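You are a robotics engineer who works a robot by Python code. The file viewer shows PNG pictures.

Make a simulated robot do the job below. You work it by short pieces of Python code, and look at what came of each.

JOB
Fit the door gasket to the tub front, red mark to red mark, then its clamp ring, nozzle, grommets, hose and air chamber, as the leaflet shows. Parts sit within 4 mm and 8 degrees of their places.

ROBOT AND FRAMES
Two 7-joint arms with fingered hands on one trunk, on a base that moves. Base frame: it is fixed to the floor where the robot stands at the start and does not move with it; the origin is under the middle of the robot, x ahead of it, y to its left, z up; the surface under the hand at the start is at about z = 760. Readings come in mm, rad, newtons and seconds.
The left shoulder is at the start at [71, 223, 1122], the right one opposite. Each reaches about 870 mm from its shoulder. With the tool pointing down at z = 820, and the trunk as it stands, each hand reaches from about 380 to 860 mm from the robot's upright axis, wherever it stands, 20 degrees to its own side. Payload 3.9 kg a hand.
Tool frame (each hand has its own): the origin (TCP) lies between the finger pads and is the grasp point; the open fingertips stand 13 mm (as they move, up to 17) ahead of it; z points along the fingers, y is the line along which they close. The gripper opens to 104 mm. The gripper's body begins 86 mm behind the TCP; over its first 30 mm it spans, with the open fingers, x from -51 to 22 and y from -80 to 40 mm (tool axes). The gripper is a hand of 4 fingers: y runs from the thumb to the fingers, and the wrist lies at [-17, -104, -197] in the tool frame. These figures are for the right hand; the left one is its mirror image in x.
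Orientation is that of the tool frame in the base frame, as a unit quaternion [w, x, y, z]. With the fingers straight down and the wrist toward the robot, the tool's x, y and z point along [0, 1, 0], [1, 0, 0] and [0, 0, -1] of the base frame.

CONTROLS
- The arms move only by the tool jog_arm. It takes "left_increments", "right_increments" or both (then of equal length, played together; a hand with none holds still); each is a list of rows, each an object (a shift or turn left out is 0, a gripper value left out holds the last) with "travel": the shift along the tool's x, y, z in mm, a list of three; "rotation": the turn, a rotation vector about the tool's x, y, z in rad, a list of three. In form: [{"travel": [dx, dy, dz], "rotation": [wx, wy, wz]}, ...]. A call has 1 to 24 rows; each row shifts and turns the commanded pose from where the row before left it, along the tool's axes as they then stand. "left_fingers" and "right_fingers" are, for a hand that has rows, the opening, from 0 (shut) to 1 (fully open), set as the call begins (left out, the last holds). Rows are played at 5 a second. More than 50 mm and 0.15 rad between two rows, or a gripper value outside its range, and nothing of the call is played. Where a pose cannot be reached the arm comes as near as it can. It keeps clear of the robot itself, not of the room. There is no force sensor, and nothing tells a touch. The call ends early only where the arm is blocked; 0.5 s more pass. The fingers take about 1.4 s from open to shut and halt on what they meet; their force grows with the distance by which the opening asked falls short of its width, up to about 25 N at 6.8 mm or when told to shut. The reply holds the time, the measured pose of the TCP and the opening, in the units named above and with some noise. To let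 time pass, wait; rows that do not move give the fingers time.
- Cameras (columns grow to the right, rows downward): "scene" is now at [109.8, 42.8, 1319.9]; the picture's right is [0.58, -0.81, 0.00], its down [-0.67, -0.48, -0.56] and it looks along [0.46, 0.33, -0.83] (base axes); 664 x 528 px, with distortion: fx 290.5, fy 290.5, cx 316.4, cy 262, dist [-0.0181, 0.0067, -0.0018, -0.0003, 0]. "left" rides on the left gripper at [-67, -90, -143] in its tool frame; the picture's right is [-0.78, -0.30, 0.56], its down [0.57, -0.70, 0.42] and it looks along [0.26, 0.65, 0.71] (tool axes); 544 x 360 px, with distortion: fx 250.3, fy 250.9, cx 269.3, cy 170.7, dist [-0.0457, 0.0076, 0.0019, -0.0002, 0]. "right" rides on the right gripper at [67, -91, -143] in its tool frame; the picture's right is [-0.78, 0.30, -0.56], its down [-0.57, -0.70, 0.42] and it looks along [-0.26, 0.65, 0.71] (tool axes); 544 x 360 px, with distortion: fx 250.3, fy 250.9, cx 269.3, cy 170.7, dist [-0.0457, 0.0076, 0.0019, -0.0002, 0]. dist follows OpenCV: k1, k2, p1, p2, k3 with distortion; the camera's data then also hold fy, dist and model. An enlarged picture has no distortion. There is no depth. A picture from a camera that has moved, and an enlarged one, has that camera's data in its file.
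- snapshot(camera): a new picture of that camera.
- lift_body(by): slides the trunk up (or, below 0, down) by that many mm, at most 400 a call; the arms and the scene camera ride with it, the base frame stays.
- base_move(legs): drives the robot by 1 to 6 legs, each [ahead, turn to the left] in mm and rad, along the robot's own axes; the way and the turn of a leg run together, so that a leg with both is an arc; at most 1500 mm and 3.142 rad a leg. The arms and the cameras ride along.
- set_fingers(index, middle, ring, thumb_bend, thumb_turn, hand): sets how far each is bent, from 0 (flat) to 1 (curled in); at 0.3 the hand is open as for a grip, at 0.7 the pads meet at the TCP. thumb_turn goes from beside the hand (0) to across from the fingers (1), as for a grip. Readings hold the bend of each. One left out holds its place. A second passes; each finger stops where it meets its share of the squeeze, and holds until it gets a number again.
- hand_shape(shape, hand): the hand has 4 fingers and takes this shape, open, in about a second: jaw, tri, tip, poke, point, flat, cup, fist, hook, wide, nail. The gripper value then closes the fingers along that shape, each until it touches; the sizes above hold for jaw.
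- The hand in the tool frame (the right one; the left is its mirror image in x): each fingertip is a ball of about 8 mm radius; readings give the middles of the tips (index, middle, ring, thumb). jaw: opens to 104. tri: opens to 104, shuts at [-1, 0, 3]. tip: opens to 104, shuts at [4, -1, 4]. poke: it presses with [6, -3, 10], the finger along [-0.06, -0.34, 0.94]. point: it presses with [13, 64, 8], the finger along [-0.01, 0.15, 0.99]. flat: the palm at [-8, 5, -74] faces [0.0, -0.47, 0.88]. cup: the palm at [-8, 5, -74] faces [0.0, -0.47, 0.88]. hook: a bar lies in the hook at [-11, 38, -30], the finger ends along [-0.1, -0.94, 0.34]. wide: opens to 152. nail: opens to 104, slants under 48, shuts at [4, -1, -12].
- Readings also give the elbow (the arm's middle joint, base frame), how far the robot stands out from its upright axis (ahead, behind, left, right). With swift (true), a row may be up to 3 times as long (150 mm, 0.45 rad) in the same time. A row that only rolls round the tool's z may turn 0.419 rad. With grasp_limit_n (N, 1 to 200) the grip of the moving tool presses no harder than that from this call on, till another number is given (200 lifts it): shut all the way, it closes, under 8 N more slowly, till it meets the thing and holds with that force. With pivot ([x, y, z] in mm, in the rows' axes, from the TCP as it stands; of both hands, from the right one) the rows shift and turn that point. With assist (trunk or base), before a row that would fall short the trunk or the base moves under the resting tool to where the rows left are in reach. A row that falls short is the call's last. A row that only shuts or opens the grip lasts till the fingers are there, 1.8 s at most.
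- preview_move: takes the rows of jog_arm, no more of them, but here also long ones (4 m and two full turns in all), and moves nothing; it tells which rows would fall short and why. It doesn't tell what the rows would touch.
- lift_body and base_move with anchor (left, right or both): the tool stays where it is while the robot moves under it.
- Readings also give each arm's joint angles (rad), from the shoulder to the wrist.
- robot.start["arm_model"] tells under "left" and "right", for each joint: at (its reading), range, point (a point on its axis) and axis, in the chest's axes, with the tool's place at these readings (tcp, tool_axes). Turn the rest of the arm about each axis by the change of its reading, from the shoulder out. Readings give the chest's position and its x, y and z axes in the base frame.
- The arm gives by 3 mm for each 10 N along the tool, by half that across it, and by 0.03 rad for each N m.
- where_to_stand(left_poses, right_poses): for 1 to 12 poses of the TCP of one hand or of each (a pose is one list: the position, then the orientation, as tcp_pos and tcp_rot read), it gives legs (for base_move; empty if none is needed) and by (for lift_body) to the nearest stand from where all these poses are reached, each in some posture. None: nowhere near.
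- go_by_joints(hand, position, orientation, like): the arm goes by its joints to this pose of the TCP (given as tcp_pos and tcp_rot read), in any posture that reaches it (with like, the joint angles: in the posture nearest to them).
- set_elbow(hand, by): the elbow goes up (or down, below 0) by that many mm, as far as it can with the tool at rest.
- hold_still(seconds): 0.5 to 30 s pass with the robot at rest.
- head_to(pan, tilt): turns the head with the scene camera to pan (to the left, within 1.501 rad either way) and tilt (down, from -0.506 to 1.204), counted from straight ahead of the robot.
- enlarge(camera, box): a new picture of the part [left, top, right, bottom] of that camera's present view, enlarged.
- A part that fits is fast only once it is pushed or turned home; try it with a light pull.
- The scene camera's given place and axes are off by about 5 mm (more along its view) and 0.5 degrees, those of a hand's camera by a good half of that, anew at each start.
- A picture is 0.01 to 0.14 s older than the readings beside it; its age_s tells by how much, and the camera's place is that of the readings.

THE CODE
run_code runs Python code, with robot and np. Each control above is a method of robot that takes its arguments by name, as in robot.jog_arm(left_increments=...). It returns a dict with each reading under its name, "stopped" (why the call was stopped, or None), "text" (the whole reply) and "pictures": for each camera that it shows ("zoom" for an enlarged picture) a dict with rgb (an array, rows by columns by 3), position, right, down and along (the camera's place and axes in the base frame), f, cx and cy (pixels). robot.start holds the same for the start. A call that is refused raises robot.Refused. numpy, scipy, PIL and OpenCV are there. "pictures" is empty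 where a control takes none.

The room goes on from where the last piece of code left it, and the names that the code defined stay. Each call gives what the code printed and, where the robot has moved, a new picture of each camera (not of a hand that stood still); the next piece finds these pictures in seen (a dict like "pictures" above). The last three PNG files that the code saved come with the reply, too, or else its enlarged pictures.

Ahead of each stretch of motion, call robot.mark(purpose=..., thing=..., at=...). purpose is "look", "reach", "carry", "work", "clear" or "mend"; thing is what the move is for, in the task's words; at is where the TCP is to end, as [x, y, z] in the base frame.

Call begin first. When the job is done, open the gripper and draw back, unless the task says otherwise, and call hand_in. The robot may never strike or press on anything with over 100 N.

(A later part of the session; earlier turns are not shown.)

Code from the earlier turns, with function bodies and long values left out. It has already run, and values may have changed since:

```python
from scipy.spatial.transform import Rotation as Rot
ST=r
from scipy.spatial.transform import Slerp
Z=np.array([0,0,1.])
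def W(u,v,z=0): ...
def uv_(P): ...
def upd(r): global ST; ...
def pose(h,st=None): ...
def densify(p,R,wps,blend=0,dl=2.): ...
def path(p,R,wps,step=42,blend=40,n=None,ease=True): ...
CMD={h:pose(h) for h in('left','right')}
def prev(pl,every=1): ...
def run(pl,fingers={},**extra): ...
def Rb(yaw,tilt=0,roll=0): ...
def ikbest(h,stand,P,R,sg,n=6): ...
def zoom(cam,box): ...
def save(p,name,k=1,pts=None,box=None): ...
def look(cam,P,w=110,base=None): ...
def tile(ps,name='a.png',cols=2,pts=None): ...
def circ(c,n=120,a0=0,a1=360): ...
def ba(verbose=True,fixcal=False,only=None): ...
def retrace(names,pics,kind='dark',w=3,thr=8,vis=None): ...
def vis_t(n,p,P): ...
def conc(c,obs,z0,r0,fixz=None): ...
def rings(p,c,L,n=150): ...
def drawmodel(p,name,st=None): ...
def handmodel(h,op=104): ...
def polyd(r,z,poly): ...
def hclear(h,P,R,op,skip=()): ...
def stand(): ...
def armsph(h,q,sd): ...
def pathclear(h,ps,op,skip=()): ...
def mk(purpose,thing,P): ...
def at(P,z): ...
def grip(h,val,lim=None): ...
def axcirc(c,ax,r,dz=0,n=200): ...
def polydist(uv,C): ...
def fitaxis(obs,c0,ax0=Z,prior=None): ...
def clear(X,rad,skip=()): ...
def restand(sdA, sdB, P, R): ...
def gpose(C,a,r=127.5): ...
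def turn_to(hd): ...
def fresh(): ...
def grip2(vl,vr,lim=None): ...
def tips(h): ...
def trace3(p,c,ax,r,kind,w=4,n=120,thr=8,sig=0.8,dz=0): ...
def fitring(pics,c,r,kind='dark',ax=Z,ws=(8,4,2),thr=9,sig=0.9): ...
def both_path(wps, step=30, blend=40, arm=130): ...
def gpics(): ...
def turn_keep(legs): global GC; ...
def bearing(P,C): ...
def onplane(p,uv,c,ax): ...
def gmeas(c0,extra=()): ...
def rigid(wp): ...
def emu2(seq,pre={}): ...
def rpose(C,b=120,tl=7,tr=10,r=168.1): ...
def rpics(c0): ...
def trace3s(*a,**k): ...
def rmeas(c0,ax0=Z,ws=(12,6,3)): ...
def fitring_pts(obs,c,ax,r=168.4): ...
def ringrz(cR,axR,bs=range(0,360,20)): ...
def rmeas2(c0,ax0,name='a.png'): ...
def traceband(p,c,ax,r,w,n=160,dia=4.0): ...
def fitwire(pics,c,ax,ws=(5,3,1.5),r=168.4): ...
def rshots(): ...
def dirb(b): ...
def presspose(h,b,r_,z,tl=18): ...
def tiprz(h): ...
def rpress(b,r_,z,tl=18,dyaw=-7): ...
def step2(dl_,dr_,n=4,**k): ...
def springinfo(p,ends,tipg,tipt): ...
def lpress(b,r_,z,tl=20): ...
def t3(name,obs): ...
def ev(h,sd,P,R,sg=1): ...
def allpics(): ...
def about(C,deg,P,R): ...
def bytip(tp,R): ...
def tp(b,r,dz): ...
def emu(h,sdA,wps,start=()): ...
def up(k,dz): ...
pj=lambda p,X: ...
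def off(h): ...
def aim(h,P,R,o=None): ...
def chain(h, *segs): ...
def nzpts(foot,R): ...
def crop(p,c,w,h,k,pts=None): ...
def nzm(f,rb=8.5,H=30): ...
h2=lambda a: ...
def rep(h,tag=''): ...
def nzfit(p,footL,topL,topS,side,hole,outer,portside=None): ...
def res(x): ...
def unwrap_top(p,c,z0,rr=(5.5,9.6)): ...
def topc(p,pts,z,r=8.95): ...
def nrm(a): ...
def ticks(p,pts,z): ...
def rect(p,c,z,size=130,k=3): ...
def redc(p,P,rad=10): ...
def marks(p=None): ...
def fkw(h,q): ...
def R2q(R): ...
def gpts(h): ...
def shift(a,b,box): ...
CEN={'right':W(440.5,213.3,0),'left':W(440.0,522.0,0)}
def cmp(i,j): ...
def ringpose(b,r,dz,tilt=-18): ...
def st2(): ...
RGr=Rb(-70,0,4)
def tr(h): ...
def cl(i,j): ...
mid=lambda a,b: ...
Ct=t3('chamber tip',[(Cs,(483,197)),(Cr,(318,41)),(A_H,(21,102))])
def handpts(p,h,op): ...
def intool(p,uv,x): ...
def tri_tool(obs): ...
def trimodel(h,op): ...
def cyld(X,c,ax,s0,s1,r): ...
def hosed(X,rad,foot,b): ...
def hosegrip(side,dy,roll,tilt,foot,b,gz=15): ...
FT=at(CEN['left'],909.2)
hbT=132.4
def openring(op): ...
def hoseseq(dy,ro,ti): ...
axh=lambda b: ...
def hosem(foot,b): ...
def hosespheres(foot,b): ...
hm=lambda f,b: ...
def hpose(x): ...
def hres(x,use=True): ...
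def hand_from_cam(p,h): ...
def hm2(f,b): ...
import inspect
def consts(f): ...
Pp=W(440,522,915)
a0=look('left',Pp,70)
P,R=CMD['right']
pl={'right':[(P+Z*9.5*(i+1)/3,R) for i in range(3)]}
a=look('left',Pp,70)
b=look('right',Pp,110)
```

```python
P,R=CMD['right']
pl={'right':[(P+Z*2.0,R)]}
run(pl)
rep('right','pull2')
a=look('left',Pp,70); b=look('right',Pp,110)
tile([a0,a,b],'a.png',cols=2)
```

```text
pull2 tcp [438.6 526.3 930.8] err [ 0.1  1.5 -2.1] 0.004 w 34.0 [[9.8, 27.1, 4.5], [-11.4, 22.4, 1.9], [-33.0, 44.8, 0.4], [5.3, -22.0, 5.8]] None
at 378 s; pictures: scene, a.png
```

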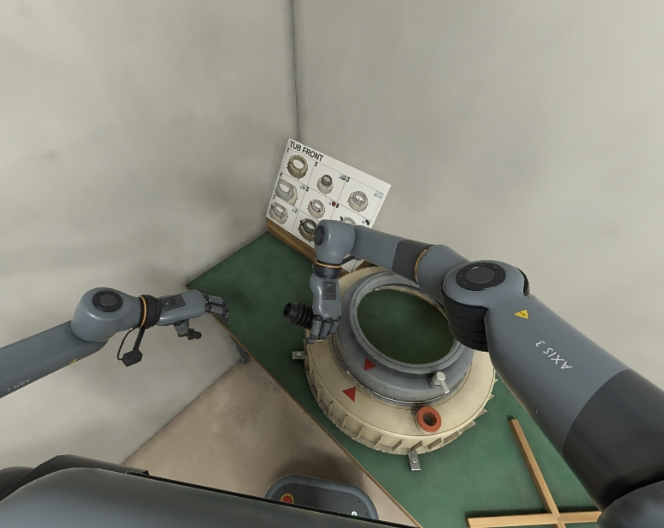

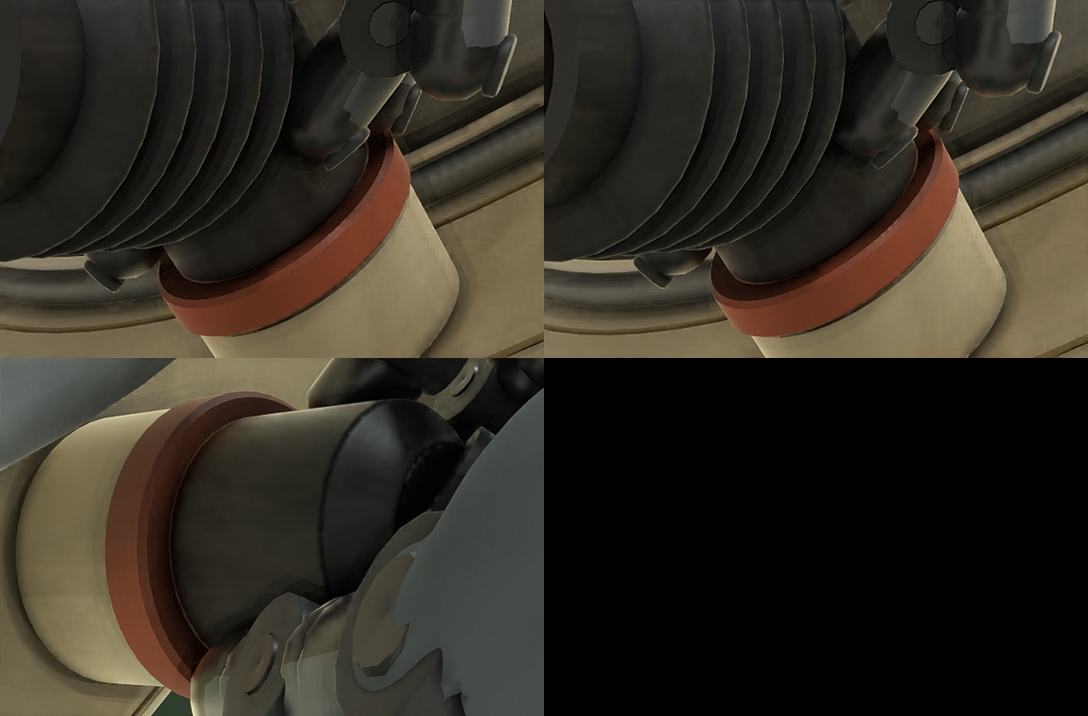

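```python
print(uv_(Ct), RGr if 'RGr' in globals() else None)
print(stand() if callable(stand) else stand)
sd=stand() if callable(stand) else stand
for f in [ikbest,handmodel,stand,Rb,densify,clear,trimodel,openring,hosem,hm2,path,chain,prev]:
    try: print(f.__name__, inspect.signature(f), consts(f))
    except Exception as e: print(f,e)
print(ST['right_joint angles'], ST['chest position'], ST['trunk travel left (down, up)'])
```

```text
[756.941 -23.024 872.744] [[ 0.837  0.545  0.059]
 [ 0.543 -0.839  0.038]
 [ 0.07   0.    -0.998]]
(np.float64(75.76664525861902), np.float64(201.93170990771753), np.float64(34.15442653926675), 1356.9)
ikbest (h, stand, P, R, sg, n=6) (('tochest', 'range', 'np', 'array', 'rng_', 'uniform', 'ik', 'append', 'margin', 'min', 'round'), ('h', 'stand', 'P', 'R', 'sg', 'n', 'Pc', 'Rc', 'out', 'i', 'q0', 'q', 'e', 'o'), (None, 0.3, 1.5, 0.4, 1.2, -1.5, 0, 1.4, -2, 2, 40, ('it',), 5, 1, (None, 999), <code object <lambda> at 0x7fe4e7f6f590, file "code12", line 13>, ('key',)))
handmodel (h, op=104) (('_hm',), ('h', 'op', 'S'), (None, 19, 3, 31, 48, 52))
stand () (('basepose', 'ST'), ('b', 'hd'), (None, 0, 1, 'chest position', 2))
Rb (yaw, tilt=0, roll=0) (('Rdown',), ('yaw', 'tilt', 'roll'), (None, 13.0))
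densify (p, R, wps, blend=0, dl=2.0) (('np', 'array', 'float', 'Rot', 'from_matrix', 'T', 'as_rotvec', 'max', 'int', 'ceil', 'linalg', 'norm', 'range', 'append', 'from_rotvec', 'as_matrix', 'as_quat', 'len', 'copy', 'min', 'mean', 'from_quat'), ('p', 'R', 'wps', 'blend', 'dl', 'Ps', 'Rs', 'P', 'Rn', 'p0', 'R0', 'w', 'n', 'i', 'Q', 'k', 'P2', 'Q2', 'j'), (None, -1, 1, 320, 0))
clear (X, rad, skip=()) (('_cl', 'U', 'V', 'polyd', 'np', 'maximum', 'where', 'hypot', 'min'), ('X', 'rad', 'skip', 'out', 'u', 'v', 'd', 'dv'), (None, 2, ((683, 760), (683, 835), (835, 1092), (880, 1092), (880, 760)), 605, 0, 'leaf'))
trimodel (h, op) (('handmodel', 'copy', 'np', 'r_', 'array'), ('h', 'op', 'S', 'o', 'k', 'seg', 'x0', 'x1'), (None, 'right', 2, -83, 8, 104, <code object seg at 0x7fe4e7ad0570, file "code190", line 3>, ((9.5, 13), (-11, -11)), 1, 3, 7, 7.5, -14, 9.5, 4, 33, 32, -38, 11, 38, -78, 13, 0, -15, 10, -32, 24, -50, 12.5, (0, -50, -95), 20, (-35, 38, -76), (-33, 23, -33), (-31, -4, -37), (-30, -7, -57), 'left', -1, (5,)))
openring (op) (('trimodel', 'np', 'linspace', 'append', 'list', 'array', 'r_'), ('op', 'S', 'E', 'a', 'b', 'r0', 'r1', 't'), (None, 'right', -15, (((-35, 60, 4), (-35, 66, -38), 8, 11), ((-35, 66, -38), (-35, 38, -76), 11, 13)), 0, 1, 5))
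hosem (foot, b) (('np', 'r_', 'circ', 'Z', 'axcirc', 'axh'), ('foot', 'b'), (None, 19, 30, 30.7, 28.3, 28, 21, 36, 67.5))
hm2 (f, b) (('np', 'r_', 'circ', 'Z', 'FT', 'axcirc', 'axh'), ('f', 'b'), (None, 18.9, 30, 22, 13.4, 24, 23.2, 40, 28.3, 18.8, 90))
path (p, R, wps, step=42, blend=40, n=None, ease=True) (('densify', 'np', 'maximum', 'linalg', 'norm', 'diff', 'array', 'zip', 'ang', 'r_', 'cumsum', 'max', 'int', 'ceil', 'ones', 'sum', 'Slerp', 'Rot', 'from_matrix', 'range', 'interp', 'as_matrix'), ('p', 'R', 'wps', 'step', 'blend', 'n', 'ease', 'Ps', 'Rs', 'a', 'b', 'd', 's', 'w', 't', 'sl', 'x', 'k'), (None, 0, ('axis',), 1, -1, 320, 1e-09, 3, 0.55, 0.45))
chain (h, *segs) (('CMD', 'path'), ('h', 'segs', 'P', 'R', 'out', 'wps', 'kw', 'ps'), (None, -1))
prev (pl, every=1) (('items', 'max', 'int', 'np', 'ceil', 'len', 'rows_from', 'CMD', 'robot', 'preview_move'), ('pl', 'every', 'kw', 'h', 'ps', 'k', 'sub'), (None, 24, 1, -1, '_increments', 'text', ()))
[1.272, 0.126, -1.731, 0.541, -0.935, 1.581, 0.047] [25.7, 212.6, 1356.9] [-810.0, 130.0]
at 378 s; pictures: none, as the robot has not moved
```

```python
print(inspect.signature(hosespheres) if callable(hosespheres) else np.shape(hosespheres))
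P,R=pose('right')
foot=W(440,522,FT)
print(R.T@(foot-P), R.T@Z)
HS=hosespheres(foot,132.4) if callable(hosespheres) else None
print(np.round(HS,1) if HS is not None and len(HS)<30 else np.shape(HS))
def dh(S,P,R):
    X=P+S[:,:3]@R.T
    d=np.linalg.norm(X[:,None,:]-HS[None,:,:3],axis=2)-S[:,3:4]-HS[None,:,3]
    return d.min(1)
for op in [70,80,104]:
    S=trimodel('right',op)
    out=[]
    for dz in range(0,130,10):
        X=P+Z*dz+S[:,:3]@R.T
        out.append((round(dh(S,P+Z*dz,R).min()),round(min(np.min(v) for v in clear(X,S[:,3]).values()))))
    print(op,out)
# ring finger sweep
for t in np.linspace(0,1,6):
    tip=np.array([-33,44.8,0.4])*(1-t)+np.array([-31,-4,-37])*t+np.array([0,-12,8])*np.sin(np.pi*t)
    print(tip.round(), dh(np.array([[*tip,9]]),P,R).round(1))
```

```text
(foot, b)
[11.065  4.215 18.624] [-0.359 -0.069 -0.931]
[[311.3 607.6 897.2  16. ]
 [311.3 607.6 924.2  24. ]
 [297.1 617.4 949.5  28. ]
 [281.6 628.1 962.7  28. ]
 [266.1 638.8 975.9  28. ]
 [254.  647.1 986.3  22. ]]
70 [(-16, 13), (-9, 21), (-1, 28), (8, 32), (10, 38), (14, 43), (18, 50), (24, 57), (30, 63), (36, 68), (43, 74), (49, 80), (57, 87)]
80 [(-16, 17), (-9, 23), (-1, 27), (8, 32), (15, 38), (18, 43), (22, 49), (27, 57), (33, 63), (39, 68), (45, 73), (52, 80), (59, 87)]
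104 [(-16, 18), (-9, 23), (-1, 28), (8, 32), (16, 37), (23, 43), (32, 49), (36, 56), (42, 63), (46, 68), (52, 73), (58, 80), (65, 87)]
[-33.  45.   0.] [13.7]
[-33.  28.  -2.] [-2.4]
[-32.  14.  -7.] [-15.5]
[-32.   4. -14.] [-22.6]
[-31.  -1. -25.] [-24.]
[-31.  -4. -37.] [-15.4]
at 378 s; pictures: none, as the robot has not moved
```

```python
sd=stand()
print(np.round(Rb(-70,0,4),3)); print(np.round(RGr,3))
CR=CEN['right']; print(uv_(CR))
for yaw in [-120,-100,-85,-70,-55,-40,-20,0]:
  for tilt in [0,10]:
    Rr=Rb(yaw,tilt,0)
    a=ev('right',sd,W(756.9,-23,842),Rr,1); b=ev('right',sd,W(440.5,213.3,966),Rr,1); c=ev('right',sd,W(440.5,213.3,1040),Rr,1)
    out=[]
    for op in [35,62]:
        S=trimodel('right',op)
        X=W(440.5,213.3,966)+S[:,:3]@Rr.T
        out.append({k:round(float(np.min(v))) for k,v in clear(X,S[:,3]).items() if k in('gasket','noz','spout')})
    f=lambda t:(None if t[0] is None else np.round(t[0],1).tolist(),t[1])
    print(yaw,tilt,'pick',f(a),'place',f(b),'over',f(c)[1],out)
```

```text
[[ 0.837  0.545  0.059]
 [ 0.543 -0.839  0.038]
 [ 0.07   0.    -0.998]]
[[ 0.837  0.545  0.059]
 [ 0.543 -0.839  0.038]
 [ 0.07   0.    -0.998]]
[440.5 213.3   0. ]
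Traceback (most recent call last):
  File "code214", line 14, in <module>
    print(yaw,tilt,'pick',f(a),'place',f(b),'over',f(c)[1],out)
                          ~^^^
  File "code214", line 13, in <lambda>
    f=lambda t:(None if t[0] is None else np.round(t[0],1).tolist(),t[1])
                        ~^^^
IndexError: invalid index to scalar variable.
at 378 s; pictures: none, as the robot has not moved
```

```python
for yaw in [-120,-100,-85,-70,-55,-40,-20,0]:
  for tilt in [0,10]:
    Rr=Rb(yaw,tilt,0)
    a=ev('right',sd,W(756.9,-23,842),Rr,1); b=ev('right',sd,W(440.5,213.3,966),Rr,1); c=ev('right',sd,W(440.5,213.3,1040),Rr,1)
    out=[]
    for op in [35,62]:
        S=trimodel('right',op)
        X=W(440.5,213.3,966)+S[:,:3]@Rr.T
        out.append({k:round(float(np.min(v))) for k,v in clear(X,S[:,3]).items() if k in('gasket','noz','spout')})
    print(yaw,tilt,'pick',a,'place',b,'over',c,out)
```

```text
-120 0 pick -0.46 place -0.25 over -0.26 [{'gasket': 25, 'noz': 16, 'spout': 11}, {'gasket': 17, 'noz': 13, 'spout': 15}]
-120 10 pick 6.83 place -0.22 over -0.12 [{'gasket': 24, 'noz': 13, 'spout': 12}, {'gasket': 13, 'noz': 11, 'spout': 16}]
-100 0 pick -0.67 place -0.35 over -0.26 [{'gasket': 28, 'noz': 28, 'spout': 22}, {'gasket': 20, 'noz': 28, 'spout': 27}]
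-100 10 pick -0.54 place -0.16 over -0.06 [{'gasket': 27, 'noz': 27, 'spout': 23}, {'gasket': 17, 'noz': 28, 'spout': 29}]
-85 0 pick -0.83 place -0.05 over -0.11 [{'gasket': 32, 'noz': 37, 'spout': 29}, {'gasket': 26, 'noz': 39, 'spout': 35}]
-85 10 pick -0.61 place -0.09 over -0.09 [{'gasket': 30, 'noz': 37, 'spout': 29}, {'gasket': 23, 'noz': 40, 'spout': 37}]
-70 0 pick -0.79 place -0.28 over -0.12 [{'gasket': 37, 'noz': 45, 'spout': 24}, {'gasket': 33, 'noz': 49, 'spout': 33}]
-70 10 pick -0.68 place -0.16 over -0.06 [{'gasket': 35, 'noz': 45, 'spout': 22}, {'gasket': 30, 'noz': 50, 'spout': 32}]
-55 0 pick -0.72 place -0.36 over -0.15 [{'gasket': 42, 'noz': 38, 'spout': 16}, {'gasket': 41, 'noz': 44, 'spout': 25}]
-55 10 pick -0.6 place -0.12 over -0.08 [{'gasket': 39, 'noz': 37, 'spout': 15}, {'gasket': 37, 'noz': 44, 'spout': 23}]
-40 0 pick -0.59 place -0.23 over -0.14 [{'gasket': 37, 'noz': 29, 'spout': 8}, {'gasket': 38, 'noz': 34, 'spout': 15}]
-40 10 pick -0.37 place -0.05 over -0.06 [{'gasket': 40, 'noz': 29, 'spout': 6}, {'gasket': 42, 'noz': 33, 'spout': 13}]
-20 0 pick -0.38 place -0.16 over -0.04 [{'gasket': 30, 'noz': 15, 'spout': -5}, {'gasket': 28, 'noz': 17, 'spout': 2}]
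-20 10 pick -0.04 place -0.04 over -0.09 [{'gasket': 33, 'noz': 17, 'spout': -5}, {'gasket': 32, 'noz': 17, 'spout': 0}]
0 0 pick -0.53 place -0.04 over 9.71 [{'gasket': 25, 'noz': 4, 'spout': -13}, {'gasket': 19, 'noz': 0, 'spout': -7}]
0 10 pick -0.09 place -0.11 over -0.04 [{'gasket': 28, 'noz': 10, 'spout': -9}, {'gasket': 24, 'noz': 3, 'spout': -11}]
at 378 s; pictures: none, as the robot has not moved
```

```python
P,R=pose('right')
S=openring(75)
print([round(dh(S,P+Z*dz,R).min()) for dz in range(0,130,10)])
RC=Rb(-80,0,0)
for z in [955,959,963,975,990,1005]:
    out=[]
    for op in [35,60]:
        S=trimodel('right',op); X=W(440.5,213.3,z)+S[:,:3]@RC.T
        out.append({k:round(float(np.min(v))) for k,v in clear(X,S[:,3]).items() if k in('gasket','noz','spout')})
    print(z,out)
Pc,Rc=CMD['right']
hov=W(756.9,-23,915)
def slerpR(Ra,Rb_,t): return Slerp([0,1],Rot.from_matrix([Ra,Rb_]))(t).as_matrix()
u0=uv_(Pc)
wps=[(Pc+Z*125,Rc),(W(690,92,1040),slerpR(Rc,RC,0.85)),(hov+Z*25,RC),(hov,RC)]
ps=path(Pc,Rc,wps,step=44,blend=40)
print(len(ps))
for p_,r_ in ps:
    S=openring(75); X=p_+S[:,:3]@r_.T
    print(uv_(p_).round(), round(dh(S,p_,r_).min()), round(min(np.min(v) for v in clear(X,S[:,3]).values())))
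print(prev({'right':ps}))
```

```text
[10, 10, 10, 10, 12, 16, 20, 25, 32, 38, 44, 51, 58]
955 [{'gasket': 27, 'noz': 39, 'spout': 31}, {'gasket': 22, 'noz': 42, 'spout': 38}]
959 [{'gasket': 29, 'noz': 39, 'spout': 30}, {'gasket': 24, 'noz': 42, 'spout': 38}]
963 [{'gasket': 32, 'noz': 39, 'spout': 29}, {'gasket': 27, 'noz': 42, 'spout': 37}]
975 [{'gasket': 39, 'noz': 40, 'spout': 27}, {'gasket': 34, 'noz': 42, 'spout': 36}]
990 [{'gasket': 50, 'noz': 41, 'spout': 26}, {'gasket': 46, 'noz': 43, 'spout': 36}]
1005 [{'gasket': 58, 'noz': 43, 'spout': 27}, {'gasket': 52, 'noz': 45, 'spout': 36}]
20
[439. 525. 956.] 9 29
[439. 525. 998.] 23 54
[ 441.  521. 1039.] 51 75
[ 458.  491. 1056.] 78 70
[ 479.  454. 1055.] 96 62
[ 500.  418. 1053.] 119 66
[ 522.  382. 1052.] 149 70
[ 543.  346. 1050.] 182 69
[ 564.  310. 1049.] 217 52
[ 585.  273. 1048.] 251 56
[ 606.  237. 1046.] 287 68
[ 627.  201. 1045.] 324 61
[ 648.  165. 1043.] 362 71
[ 669.  129. 1042.] 400 95
[ 689.   93. 1034.] 435 104
[ 708.   62. 1014.] 451 92
[724.  33. 989.] 465 80
[741.   4. 963.] 481 68
[756. -21. 933.] 492 58
[757. -23. 915.] 488 57
every row is in reach
right fingertips at the last pose, as now bent (base frame): [[761.0, 127.0, 912.0], [741.0, 124.0, 914.0], [729.0, 94.0, 916.0], [739.0, 171.0, 910.0]]
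at 378 s; pictures: scene
```

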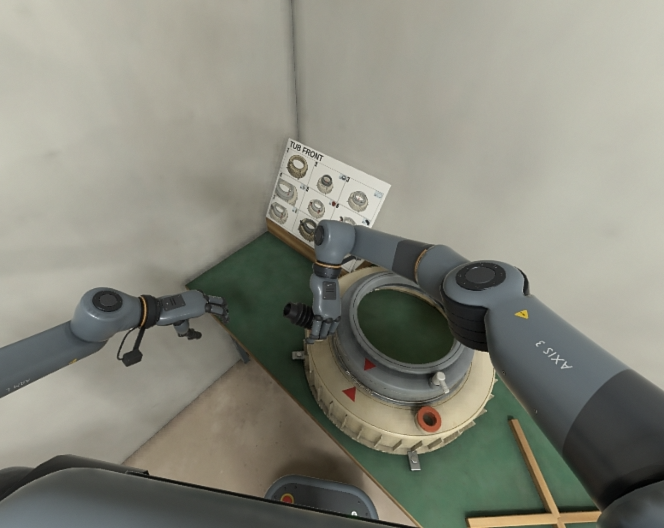

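```python
Pc,Rc=CMD['right']
mk('clear','hose',Pc-Z*4)
run({'right':[(Pc-Z*4,Rc),(Pc-Z*4,Rc),(Pc-Z*4,Rc)]},{'right':0.72})
rep('right','open')
if ST['right_gripper_width']>65:
    Pc,Rc=CMD['right']
    wps=[(Pc+Z*128,Rc),(W(690,92,1040),slerpR(Rc,RC,0.85)),(hov+Z*25,RC),(hov,RC)]
    ps=path(Pc,Rc,wps,step=44,blend=40)
    mk('reach','air chamber',hov)
    run({'right':ps})
    rep('right','hover')
    print(ST['right_joint angles'])
```

```text
open tcp [437.  526.1 929.8] err [-1.5  1.3  0.9] 0.004 w 58.1 [[9.8, 39.5, 3.8], [-10.7, 35.8, 3.7], [-35.1, 57.1, 1.8], [3.1, -35.7, 4.4]] None
at 380 s; pictures: scene, right
```

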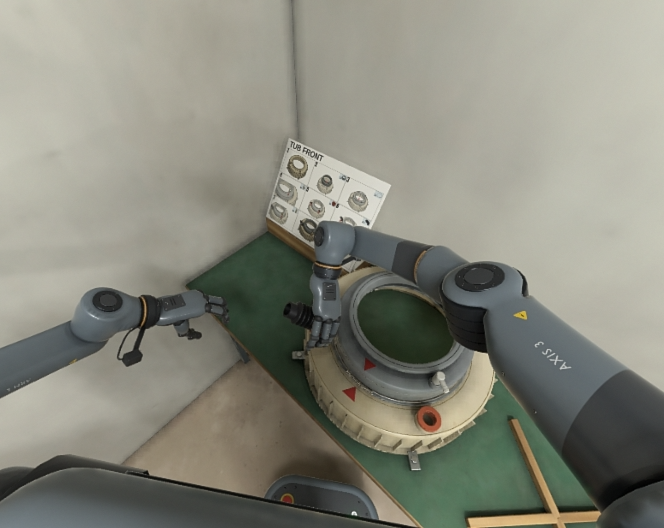

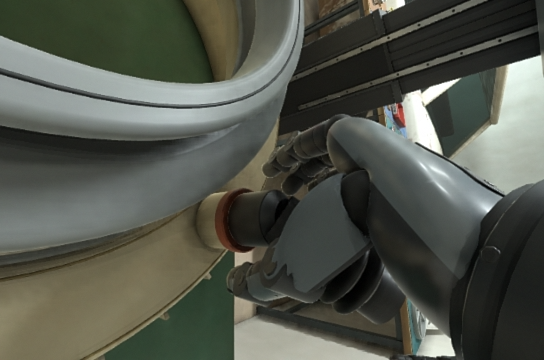

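```python
r=robot.snapshot(camera='right')
print({k:v for k,v in r.items() if k.startswith('right') and 'joint' not in k}); print(r['text'][:600])
print(ST['right_bend'],ST['right_shape'])
```

```text
{}
taken
[0.45, 0.48, 0.32, 0.53, 0.98] jaw
at 380 s; pictures: none, as the robot has not moved
```

```python
r=robot.preview_move(right_increments=[{'travel':[0,0,0],'rotation':[0,0,0]}])
print(r['text'])
import re,json
m=re.search(r'\(base frame\): (\[\[.*\]\])',r['text']); X=np.array(json.loads(m.group(1)))
P,R=pose('right'); print(((X-P)@R).round(1))
```

```text
every row is in reach
right fingertips at the last pose, as now bent (base frame): [[298.0, 559.0, 918.0], [280.0, 571.0, 926.0], [255.0, 567.0, 938.0], [326.0, 651.0, 929.0]]
[[ 13.2  52.3   3.7]
 [ -9.3  47.5   4.1]
 [-34.1  59.9  -0.1]
 [  3.1 -44.    2.9]]
at 380 s; pictures: scene
```

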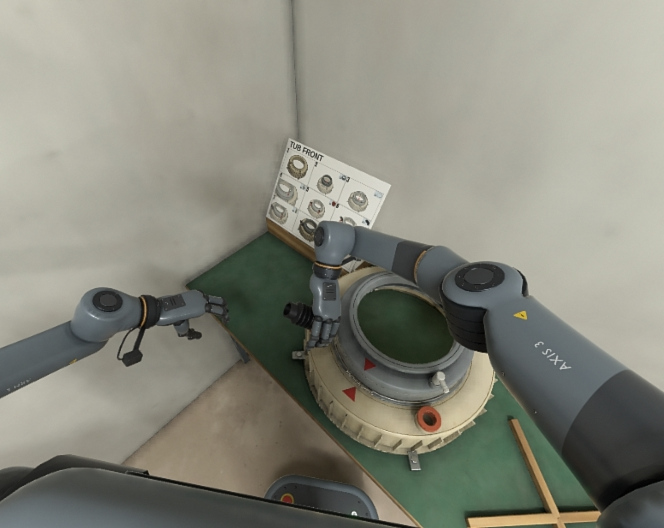

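```python
Pc,Rc=CMD['right']
wps=[(Pc+Z*128,Rc),(W(690,92,1040),slerpR(Rc,RC,0.85)),(hov+Z*25,RC),(hov,RC)]
ps=path(Pc,Rc,wps,step=44,blend=40)
mk('reach','air chamber',hov)
run({'right':ps})
rep('right','hover')
print(ST['right_joint angles'],ST['chest position'])
a=look('left',W(410,555,950),150); c=look('scene',W(420,545,940),110); b=look('right',W(757,-23,830),150)
tile([a,b,c],'a.png',cols=2)
```

```text
hover tcp [757.  -24.5 918.7] err [ 0.1 -1.5  3.7] 0.002 w 76.5 [[10.7, 45.5, 4.4], [-10.1, 45.1, 4.2], [-33.0, 44.3, 0.3], [-0.2, -47.0, 2.8]] None
[1.201, 1.361, -1.993, 1.237, -1.759, 1.134, -0.846] [25.3, 212.3, 1356.9]
at 384 s; pictures: scene, right, a.png
```

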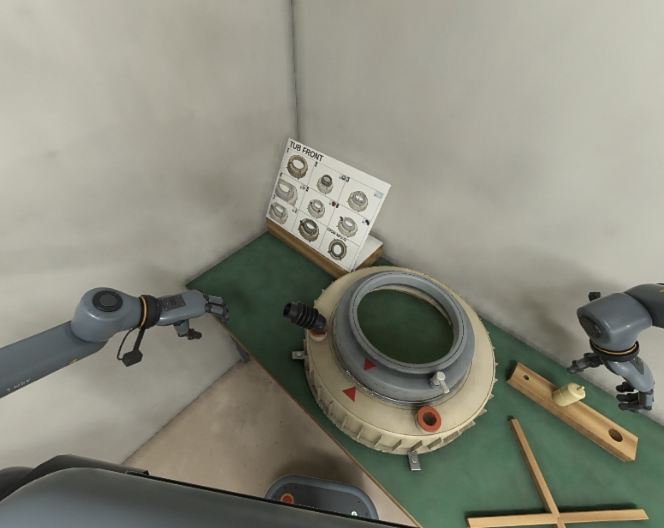

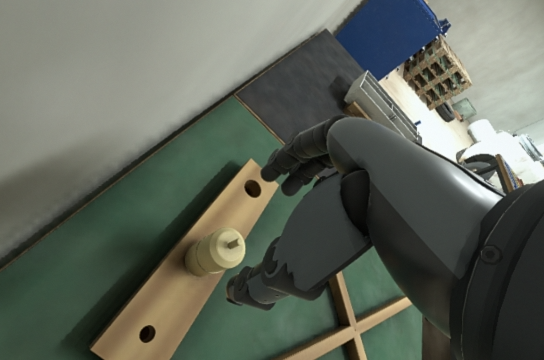

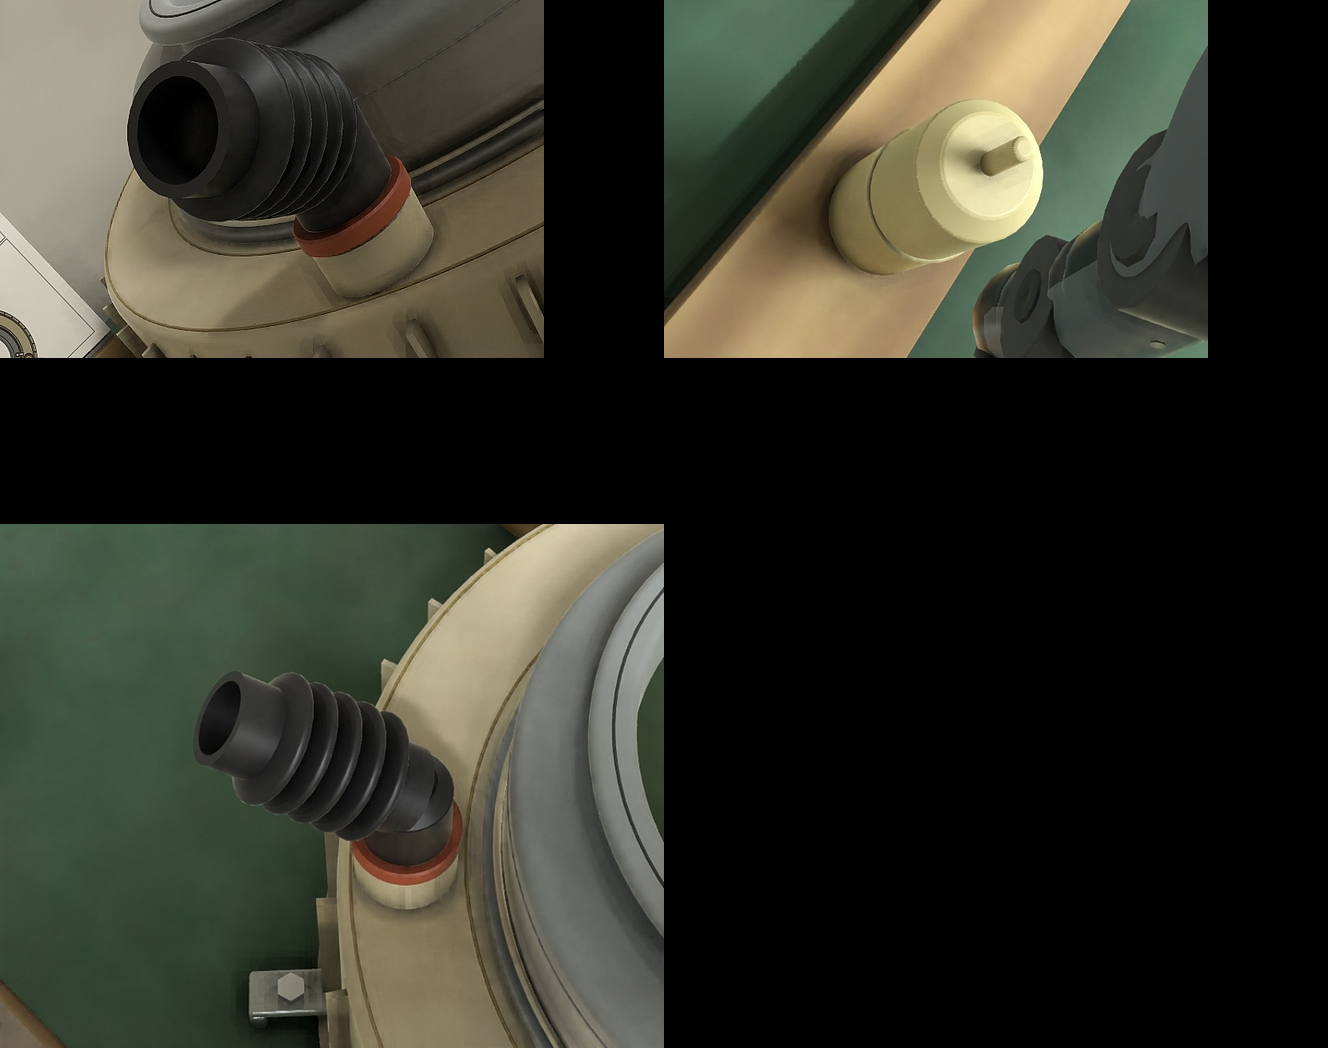

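```python
pr=look('right',W(757,-23,830),110)
psn=look('scene',W(757,-23,830),60)
ax=W(756.9,-23,0)
pts=np.r_[circ([ax[0],ax[1],785.3,17.3],40) if False else axcirc(W(756.9,-23,785.3),Z,17.3,n=40),axcirc(W(756.9,-23,820),Z,18.5,n=40),axcirc(W(756.9,-23,852),Z,17.3,n=40),W(756.9,-23,873)[None]]
save(pr,'a.png',k=2,pts=pj(pr,pts)); save(psn,'b.png',k=1,pts=pj(psn,pts))
lf=zoom('scene',[290,210,360,266]); save(lf,'c.png',k=2)
```

```text
at 384 s; pictures: a.png, b.png, c.png
```

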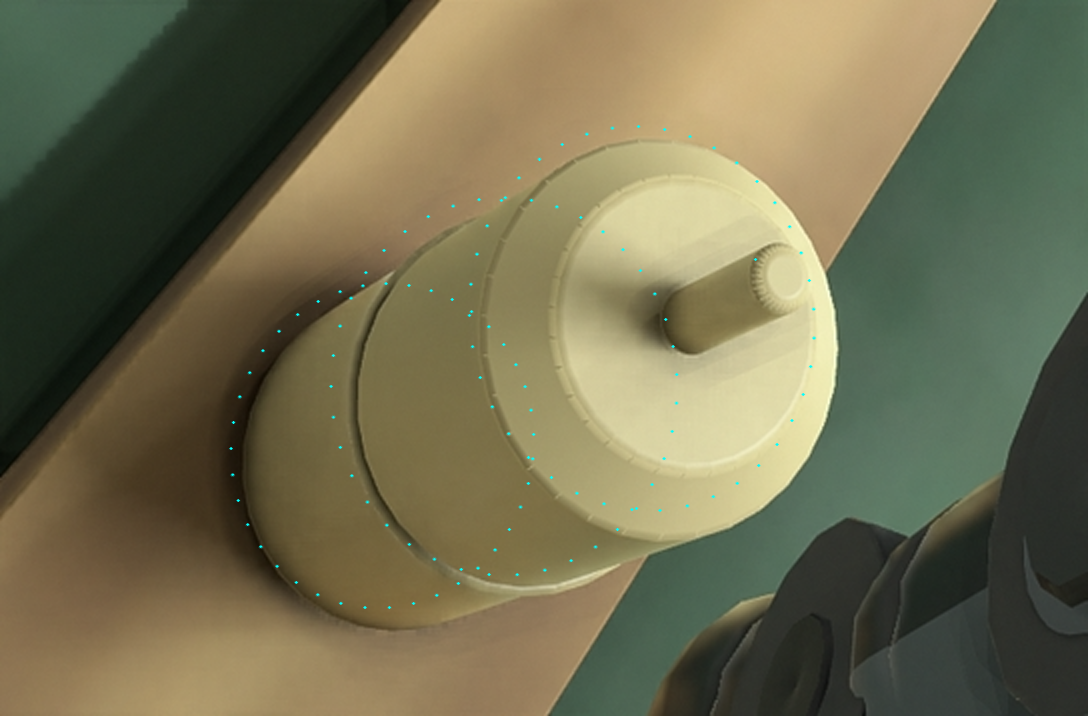

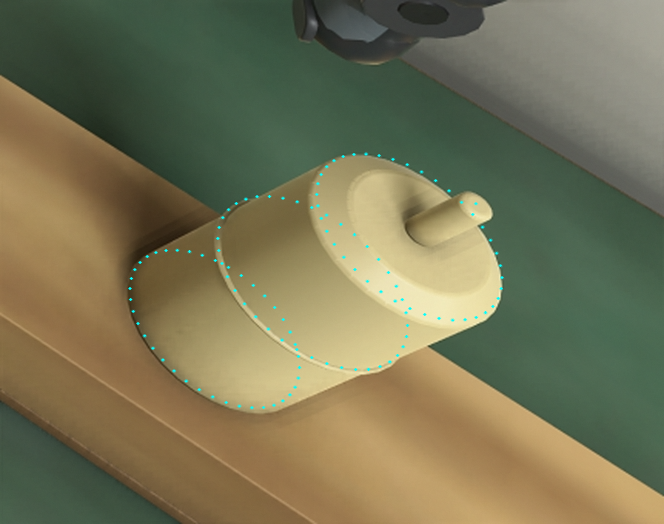

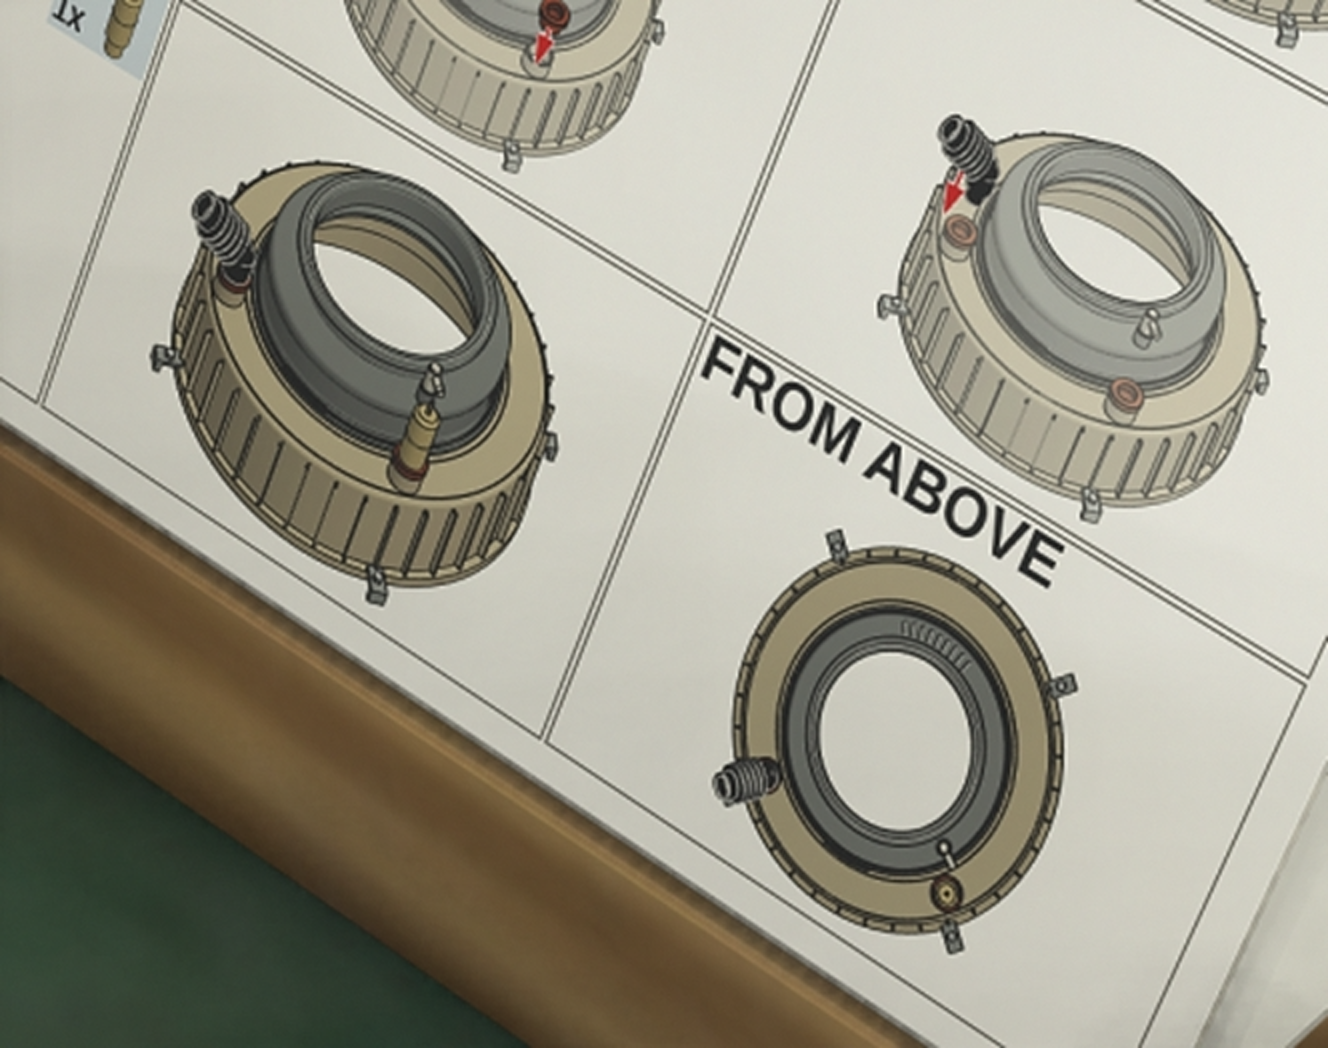

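```python
from scipy.optimize import least_squares
base_pts=h2([(270,365),(250,415),(245,470),(255,530),(285,585),(330,615),(380,629)])
top_pts=h2([(540,185),(495,255),(484,330),(495,410),(530,475),(590,522),(660,541),(750,515),(810,450),(837,350),(810,240),(750,170),(660,140)])
pin=h2([(785,278)])[0]
def res(x):
    u,v,r,zt,zp=x
    a=polydist(np.array(base_pts),pj(pr,axcirc(W(u,v,785.3),Z,r,n=200)))
    b=polydist(np.array(top_pts),pj(pr,axcirc(W(u,v,zt),Z,r,n=200)))
    c=pj(pr,W(u,v,zp)[None])[0]-pin
    return np.r_[a,b,c]
s=least_squares(res,[756,-23,17.3,852,873]); print(s.x.round(1),np.abs(s.fun).mean().round(2))
CA=s.x.copy()
print(off('right'), uv_(pose('right')[0]))
```

```text
[754.2 -22.9  18.  851.3 874.2] 0.62
[ 0.425 -1.455  3.7  ] [756.987 -24.513 918.7  ]
at 384 s; pictures: none, as the robot has not moved
```

```python
G=W(755.6,-22.7,836)
mk('reach','air chamber',G)
upd(robot.hand_shape(shape='tri',hand='right'))
o=off('right'); print(o)
Pc,Rc=CMD['right']
ps=path(Pc,Rc,[(G-o,RC)],step=24,blend=0)
run({'right':ps},{'right':0.6})
rep('right','at grip')
pr=look('right',W(754.5,-23,830),150); psn=look('scene',W(757,-23,835),80)
tile([pr,psn],'a.png',cols=2)
```

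```text
[ 0.325 -1.255  3.7  ]
at grip tcp [757.7 -23.7 833.6] err [ 2.1 -2.2  1.3] 0.004 w 61.6 [[10.0, 38.4, 4.1], [-11.1, 39.0, 4.1], [-30.0, -7.1, -52.8], [0.0, -39.7, 2.7]] None
at 387 s; pictures: scene, right, a.png
```

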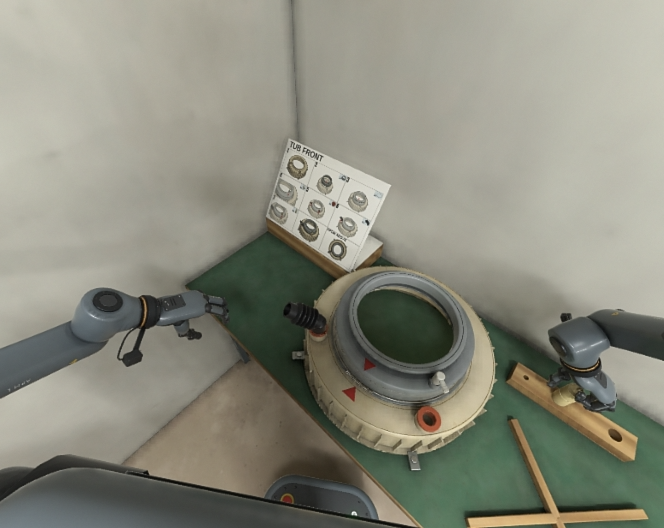

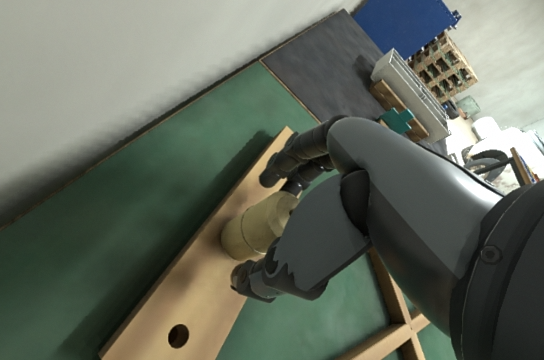

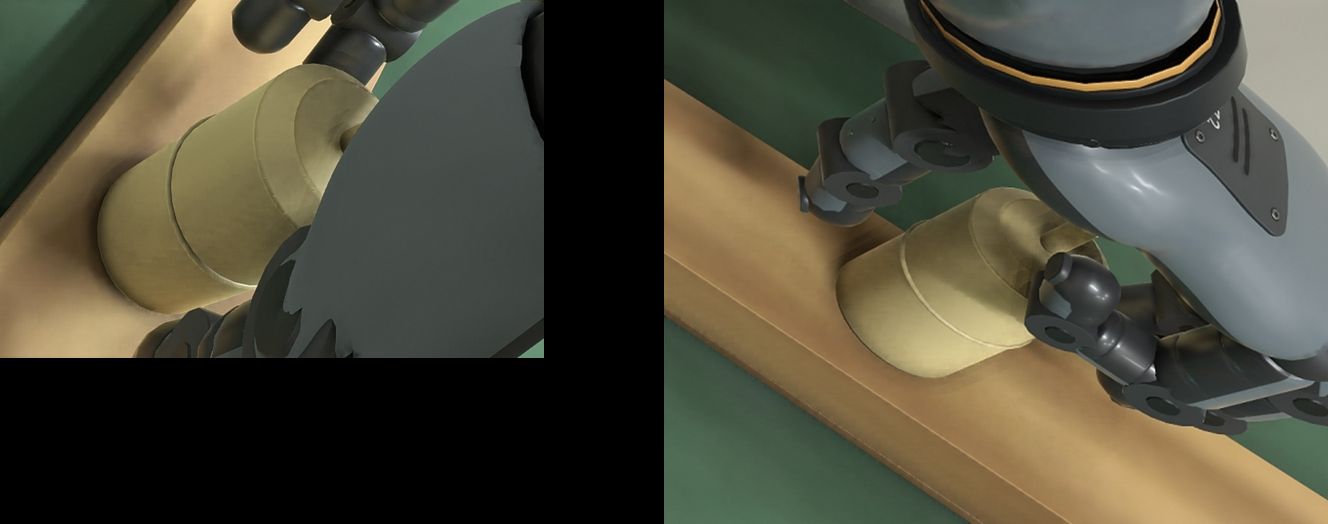

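```python
pr=look('right',W(754.5,-23,822),110)
u,v,r,zt,zp=CA
pts=np.r_[axcirc(W(u,v,785.3),Z,r,n=40),axcirc(W(u,v,820),Z,r+.7,n=40),axcirc(W(u,v,zt),Z,r,n=40)]
save(pr,'a.png',k=2,pts=pj(pr,pts))
P,R=pose('right'); print(R.T@(W(u,v,P[2])-P), R.T@Z)
```

```text
[-3.359 -1.306  0.008] [-0.002 -0.002 -1.   ]
at 387 s; pictures: a.png
```

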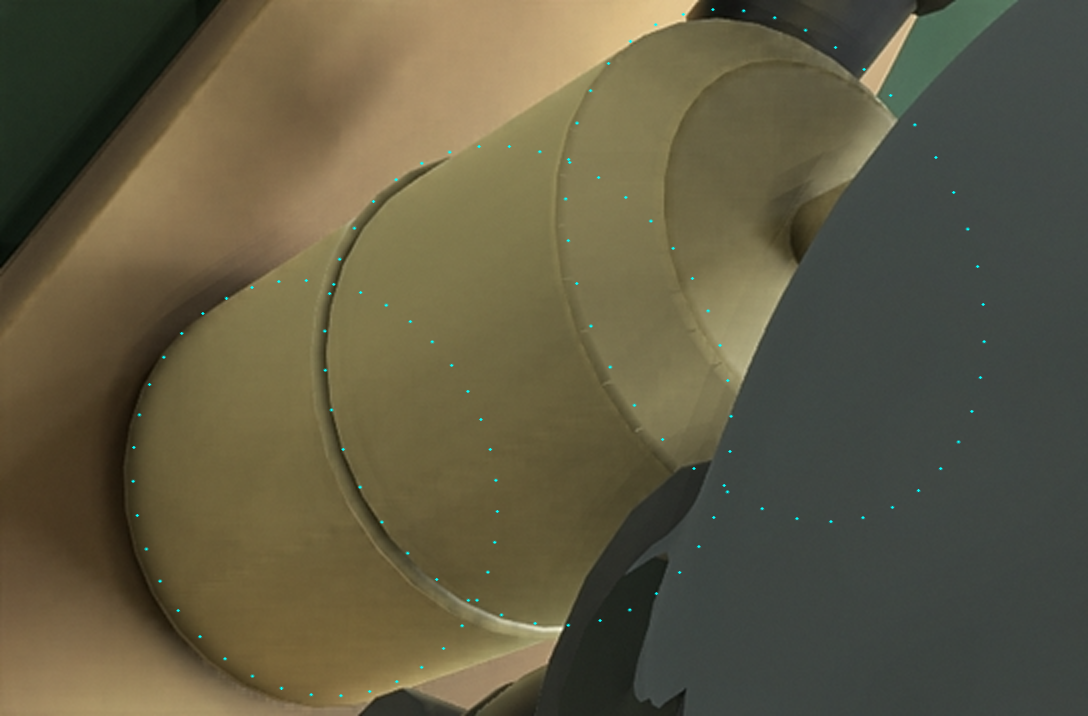

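```python
Pc,Rc=CMD['right']
d=Rc@np.array([-2.4,-1.4,-1.5])
run({'right':[(Pc+d,Rc)]*5},{'right':0.0},grasp_limit_n=24)
rep('right','closed')
pr=look('right',W(754.5,-23,822),110)
save(pr,'a.png',k=2,pts=pj(pr,pts))
```

```text
closed tcp [753.8 -21.9 833.8] err [ 0.8 -1.5  0. ] 0.003 w 28.2 [[8.7, 21.2, 3.6], [-10.9, 19.6, 5.2], [-30.0, -7.1, -52.8], [-0.6, -27.1, 3.2]] None
at 388 s; pictures: scene, right, a.png
```

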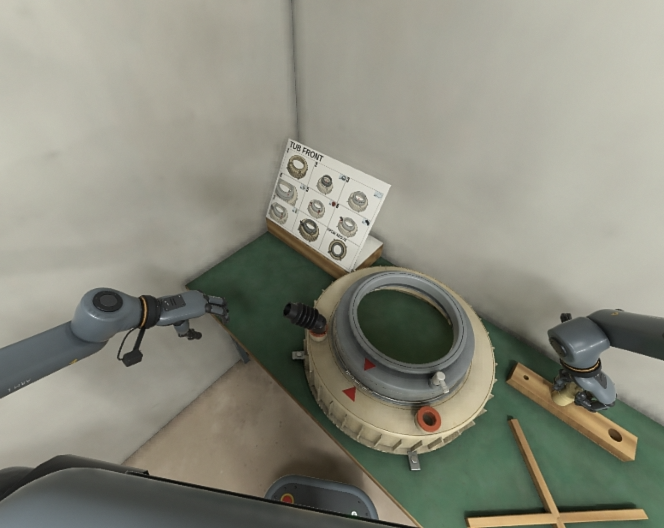

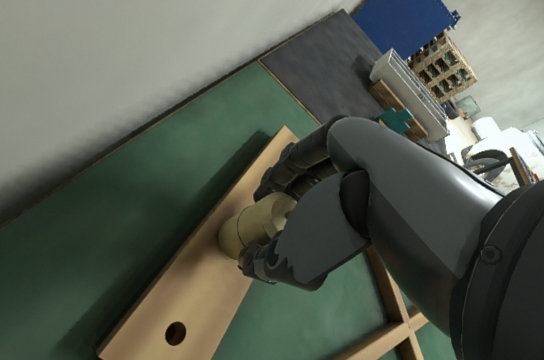

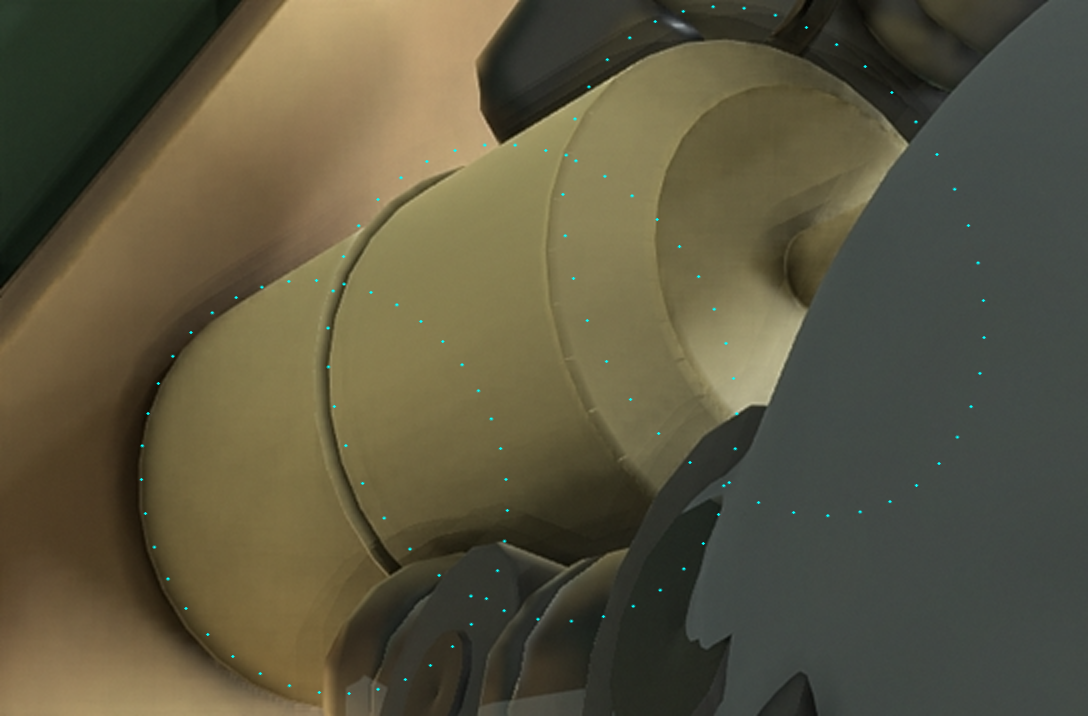

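```python
Pc,Rc=CMD['right']
CH=np.array([[-1,-2,z,r_] for z,r_ in [(-32,6),(-10,18),(2,18),(14,19),(26,18),(38,18),(50,14),(60,14)]],float)
hv=W(439.5,211.5,996)
wps=[(Pc+Z*70,RC),(W(520,70,1005),RC),(W(445,160,1008),RC),(hv,RC)]
ps=chain('right',([(Pc+Z*30,RC)],dict(step=12,blend=0,n=3)))
ps=[(Pc+Z*dz,RC) for dz in (7,19,38)]
ps+=path(ps[-1][0],RC,[(Pc+Z*85,RC)]+wps[1:],step=42,blend=40)
Ps,Rs=densify(Pc,Rc,ps,0,6)
S=np.r_[trimodel('right',35),CH]
for p_,r_ in ps:
    X=p_+S[:,:3]@r_.T
    print(uv_(p_).round(), {k:round(float(np.min(v))) for k,v in clear(X,S[:,3]).items() if np.min(v)<60})
print(prev({'right':ps}))
```

```text
[753. -20. 841.] {}
[753. -20. 853.] {}
[753. -20. 872.] {}
[753. -20. 893.] {}
[732. -12. 924.] {}
[699.   1. 939.] {}
[665.  14. 952.] {}
[630.  27. 964.] {}
[596.  41. 977.] {}
[561.  54. 990.] {}
[ 528.   70. 1001.] {}
[ 499.   96. 1006.] {}
[ 474.  125. 1007.] {'tub': 57, 'spout': 59}
[ 452.  158. 1006.] {'tub': 53, 'pR': 40, 'noz': 60, 'spout': 37}
[ 441.  194. 1000.] {'tub': 47, 'pR': 23, 'gasket': 42, 'noz': 43, 'spout': 21}
[439. 212. 996.] {'tub': 43, 'pR': 19, 'gasket': 30, 'noz': 35, 'spout': 15}
every row is in reach
right fingertips at the last pose, as now bent (base frame): [[397.0, 289.0, 992.0], [378.0, 282.0, 991.0], [350.0, 300.0, 1050.0], [370.0, 330.0, 993.0]]
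at 388 s; pictures: scene
```

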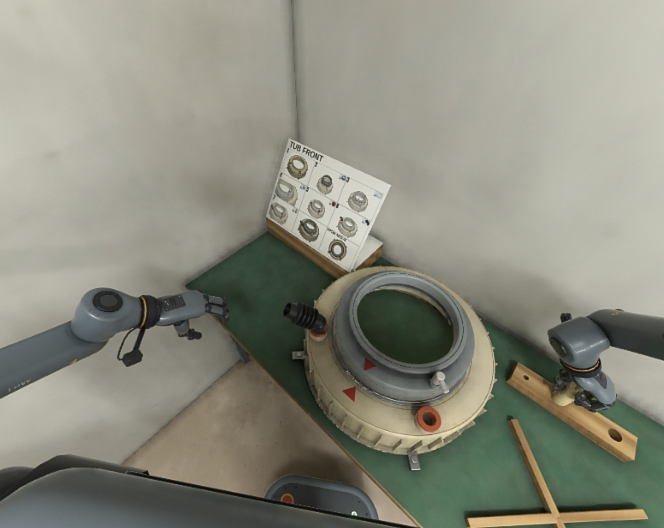

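```python
mk('carry','air chamber',hv)
run({'right':ps})
rep('right','hover')
print(ST['right_joint angles'],ST['chest position'])
pr=look('right',W(440.5,213.3,935),150); psn=look('scene',W(440.5,213.3,935),80)
save(pr,'a.png',k=2); save(psn,'b.png',k=2)
```

```text
hover tcp [438.1 213.3 997. ] err [-1.4  1.8  1. ] 0.004 w 24.3 [[9.1, 20.0, 4.1], [-10.4, 18.6, 4.5], [-30.4, -5.3, -63.0], [-0.1, -23.4, 2.7]] None
[1.4, 0.984, -1.848, 2.068, -1.665, 1.632, 0.239] [25.3, 212.2, 1356.7]
at 392 s; pictures: scene, right, a.png, b.png
```

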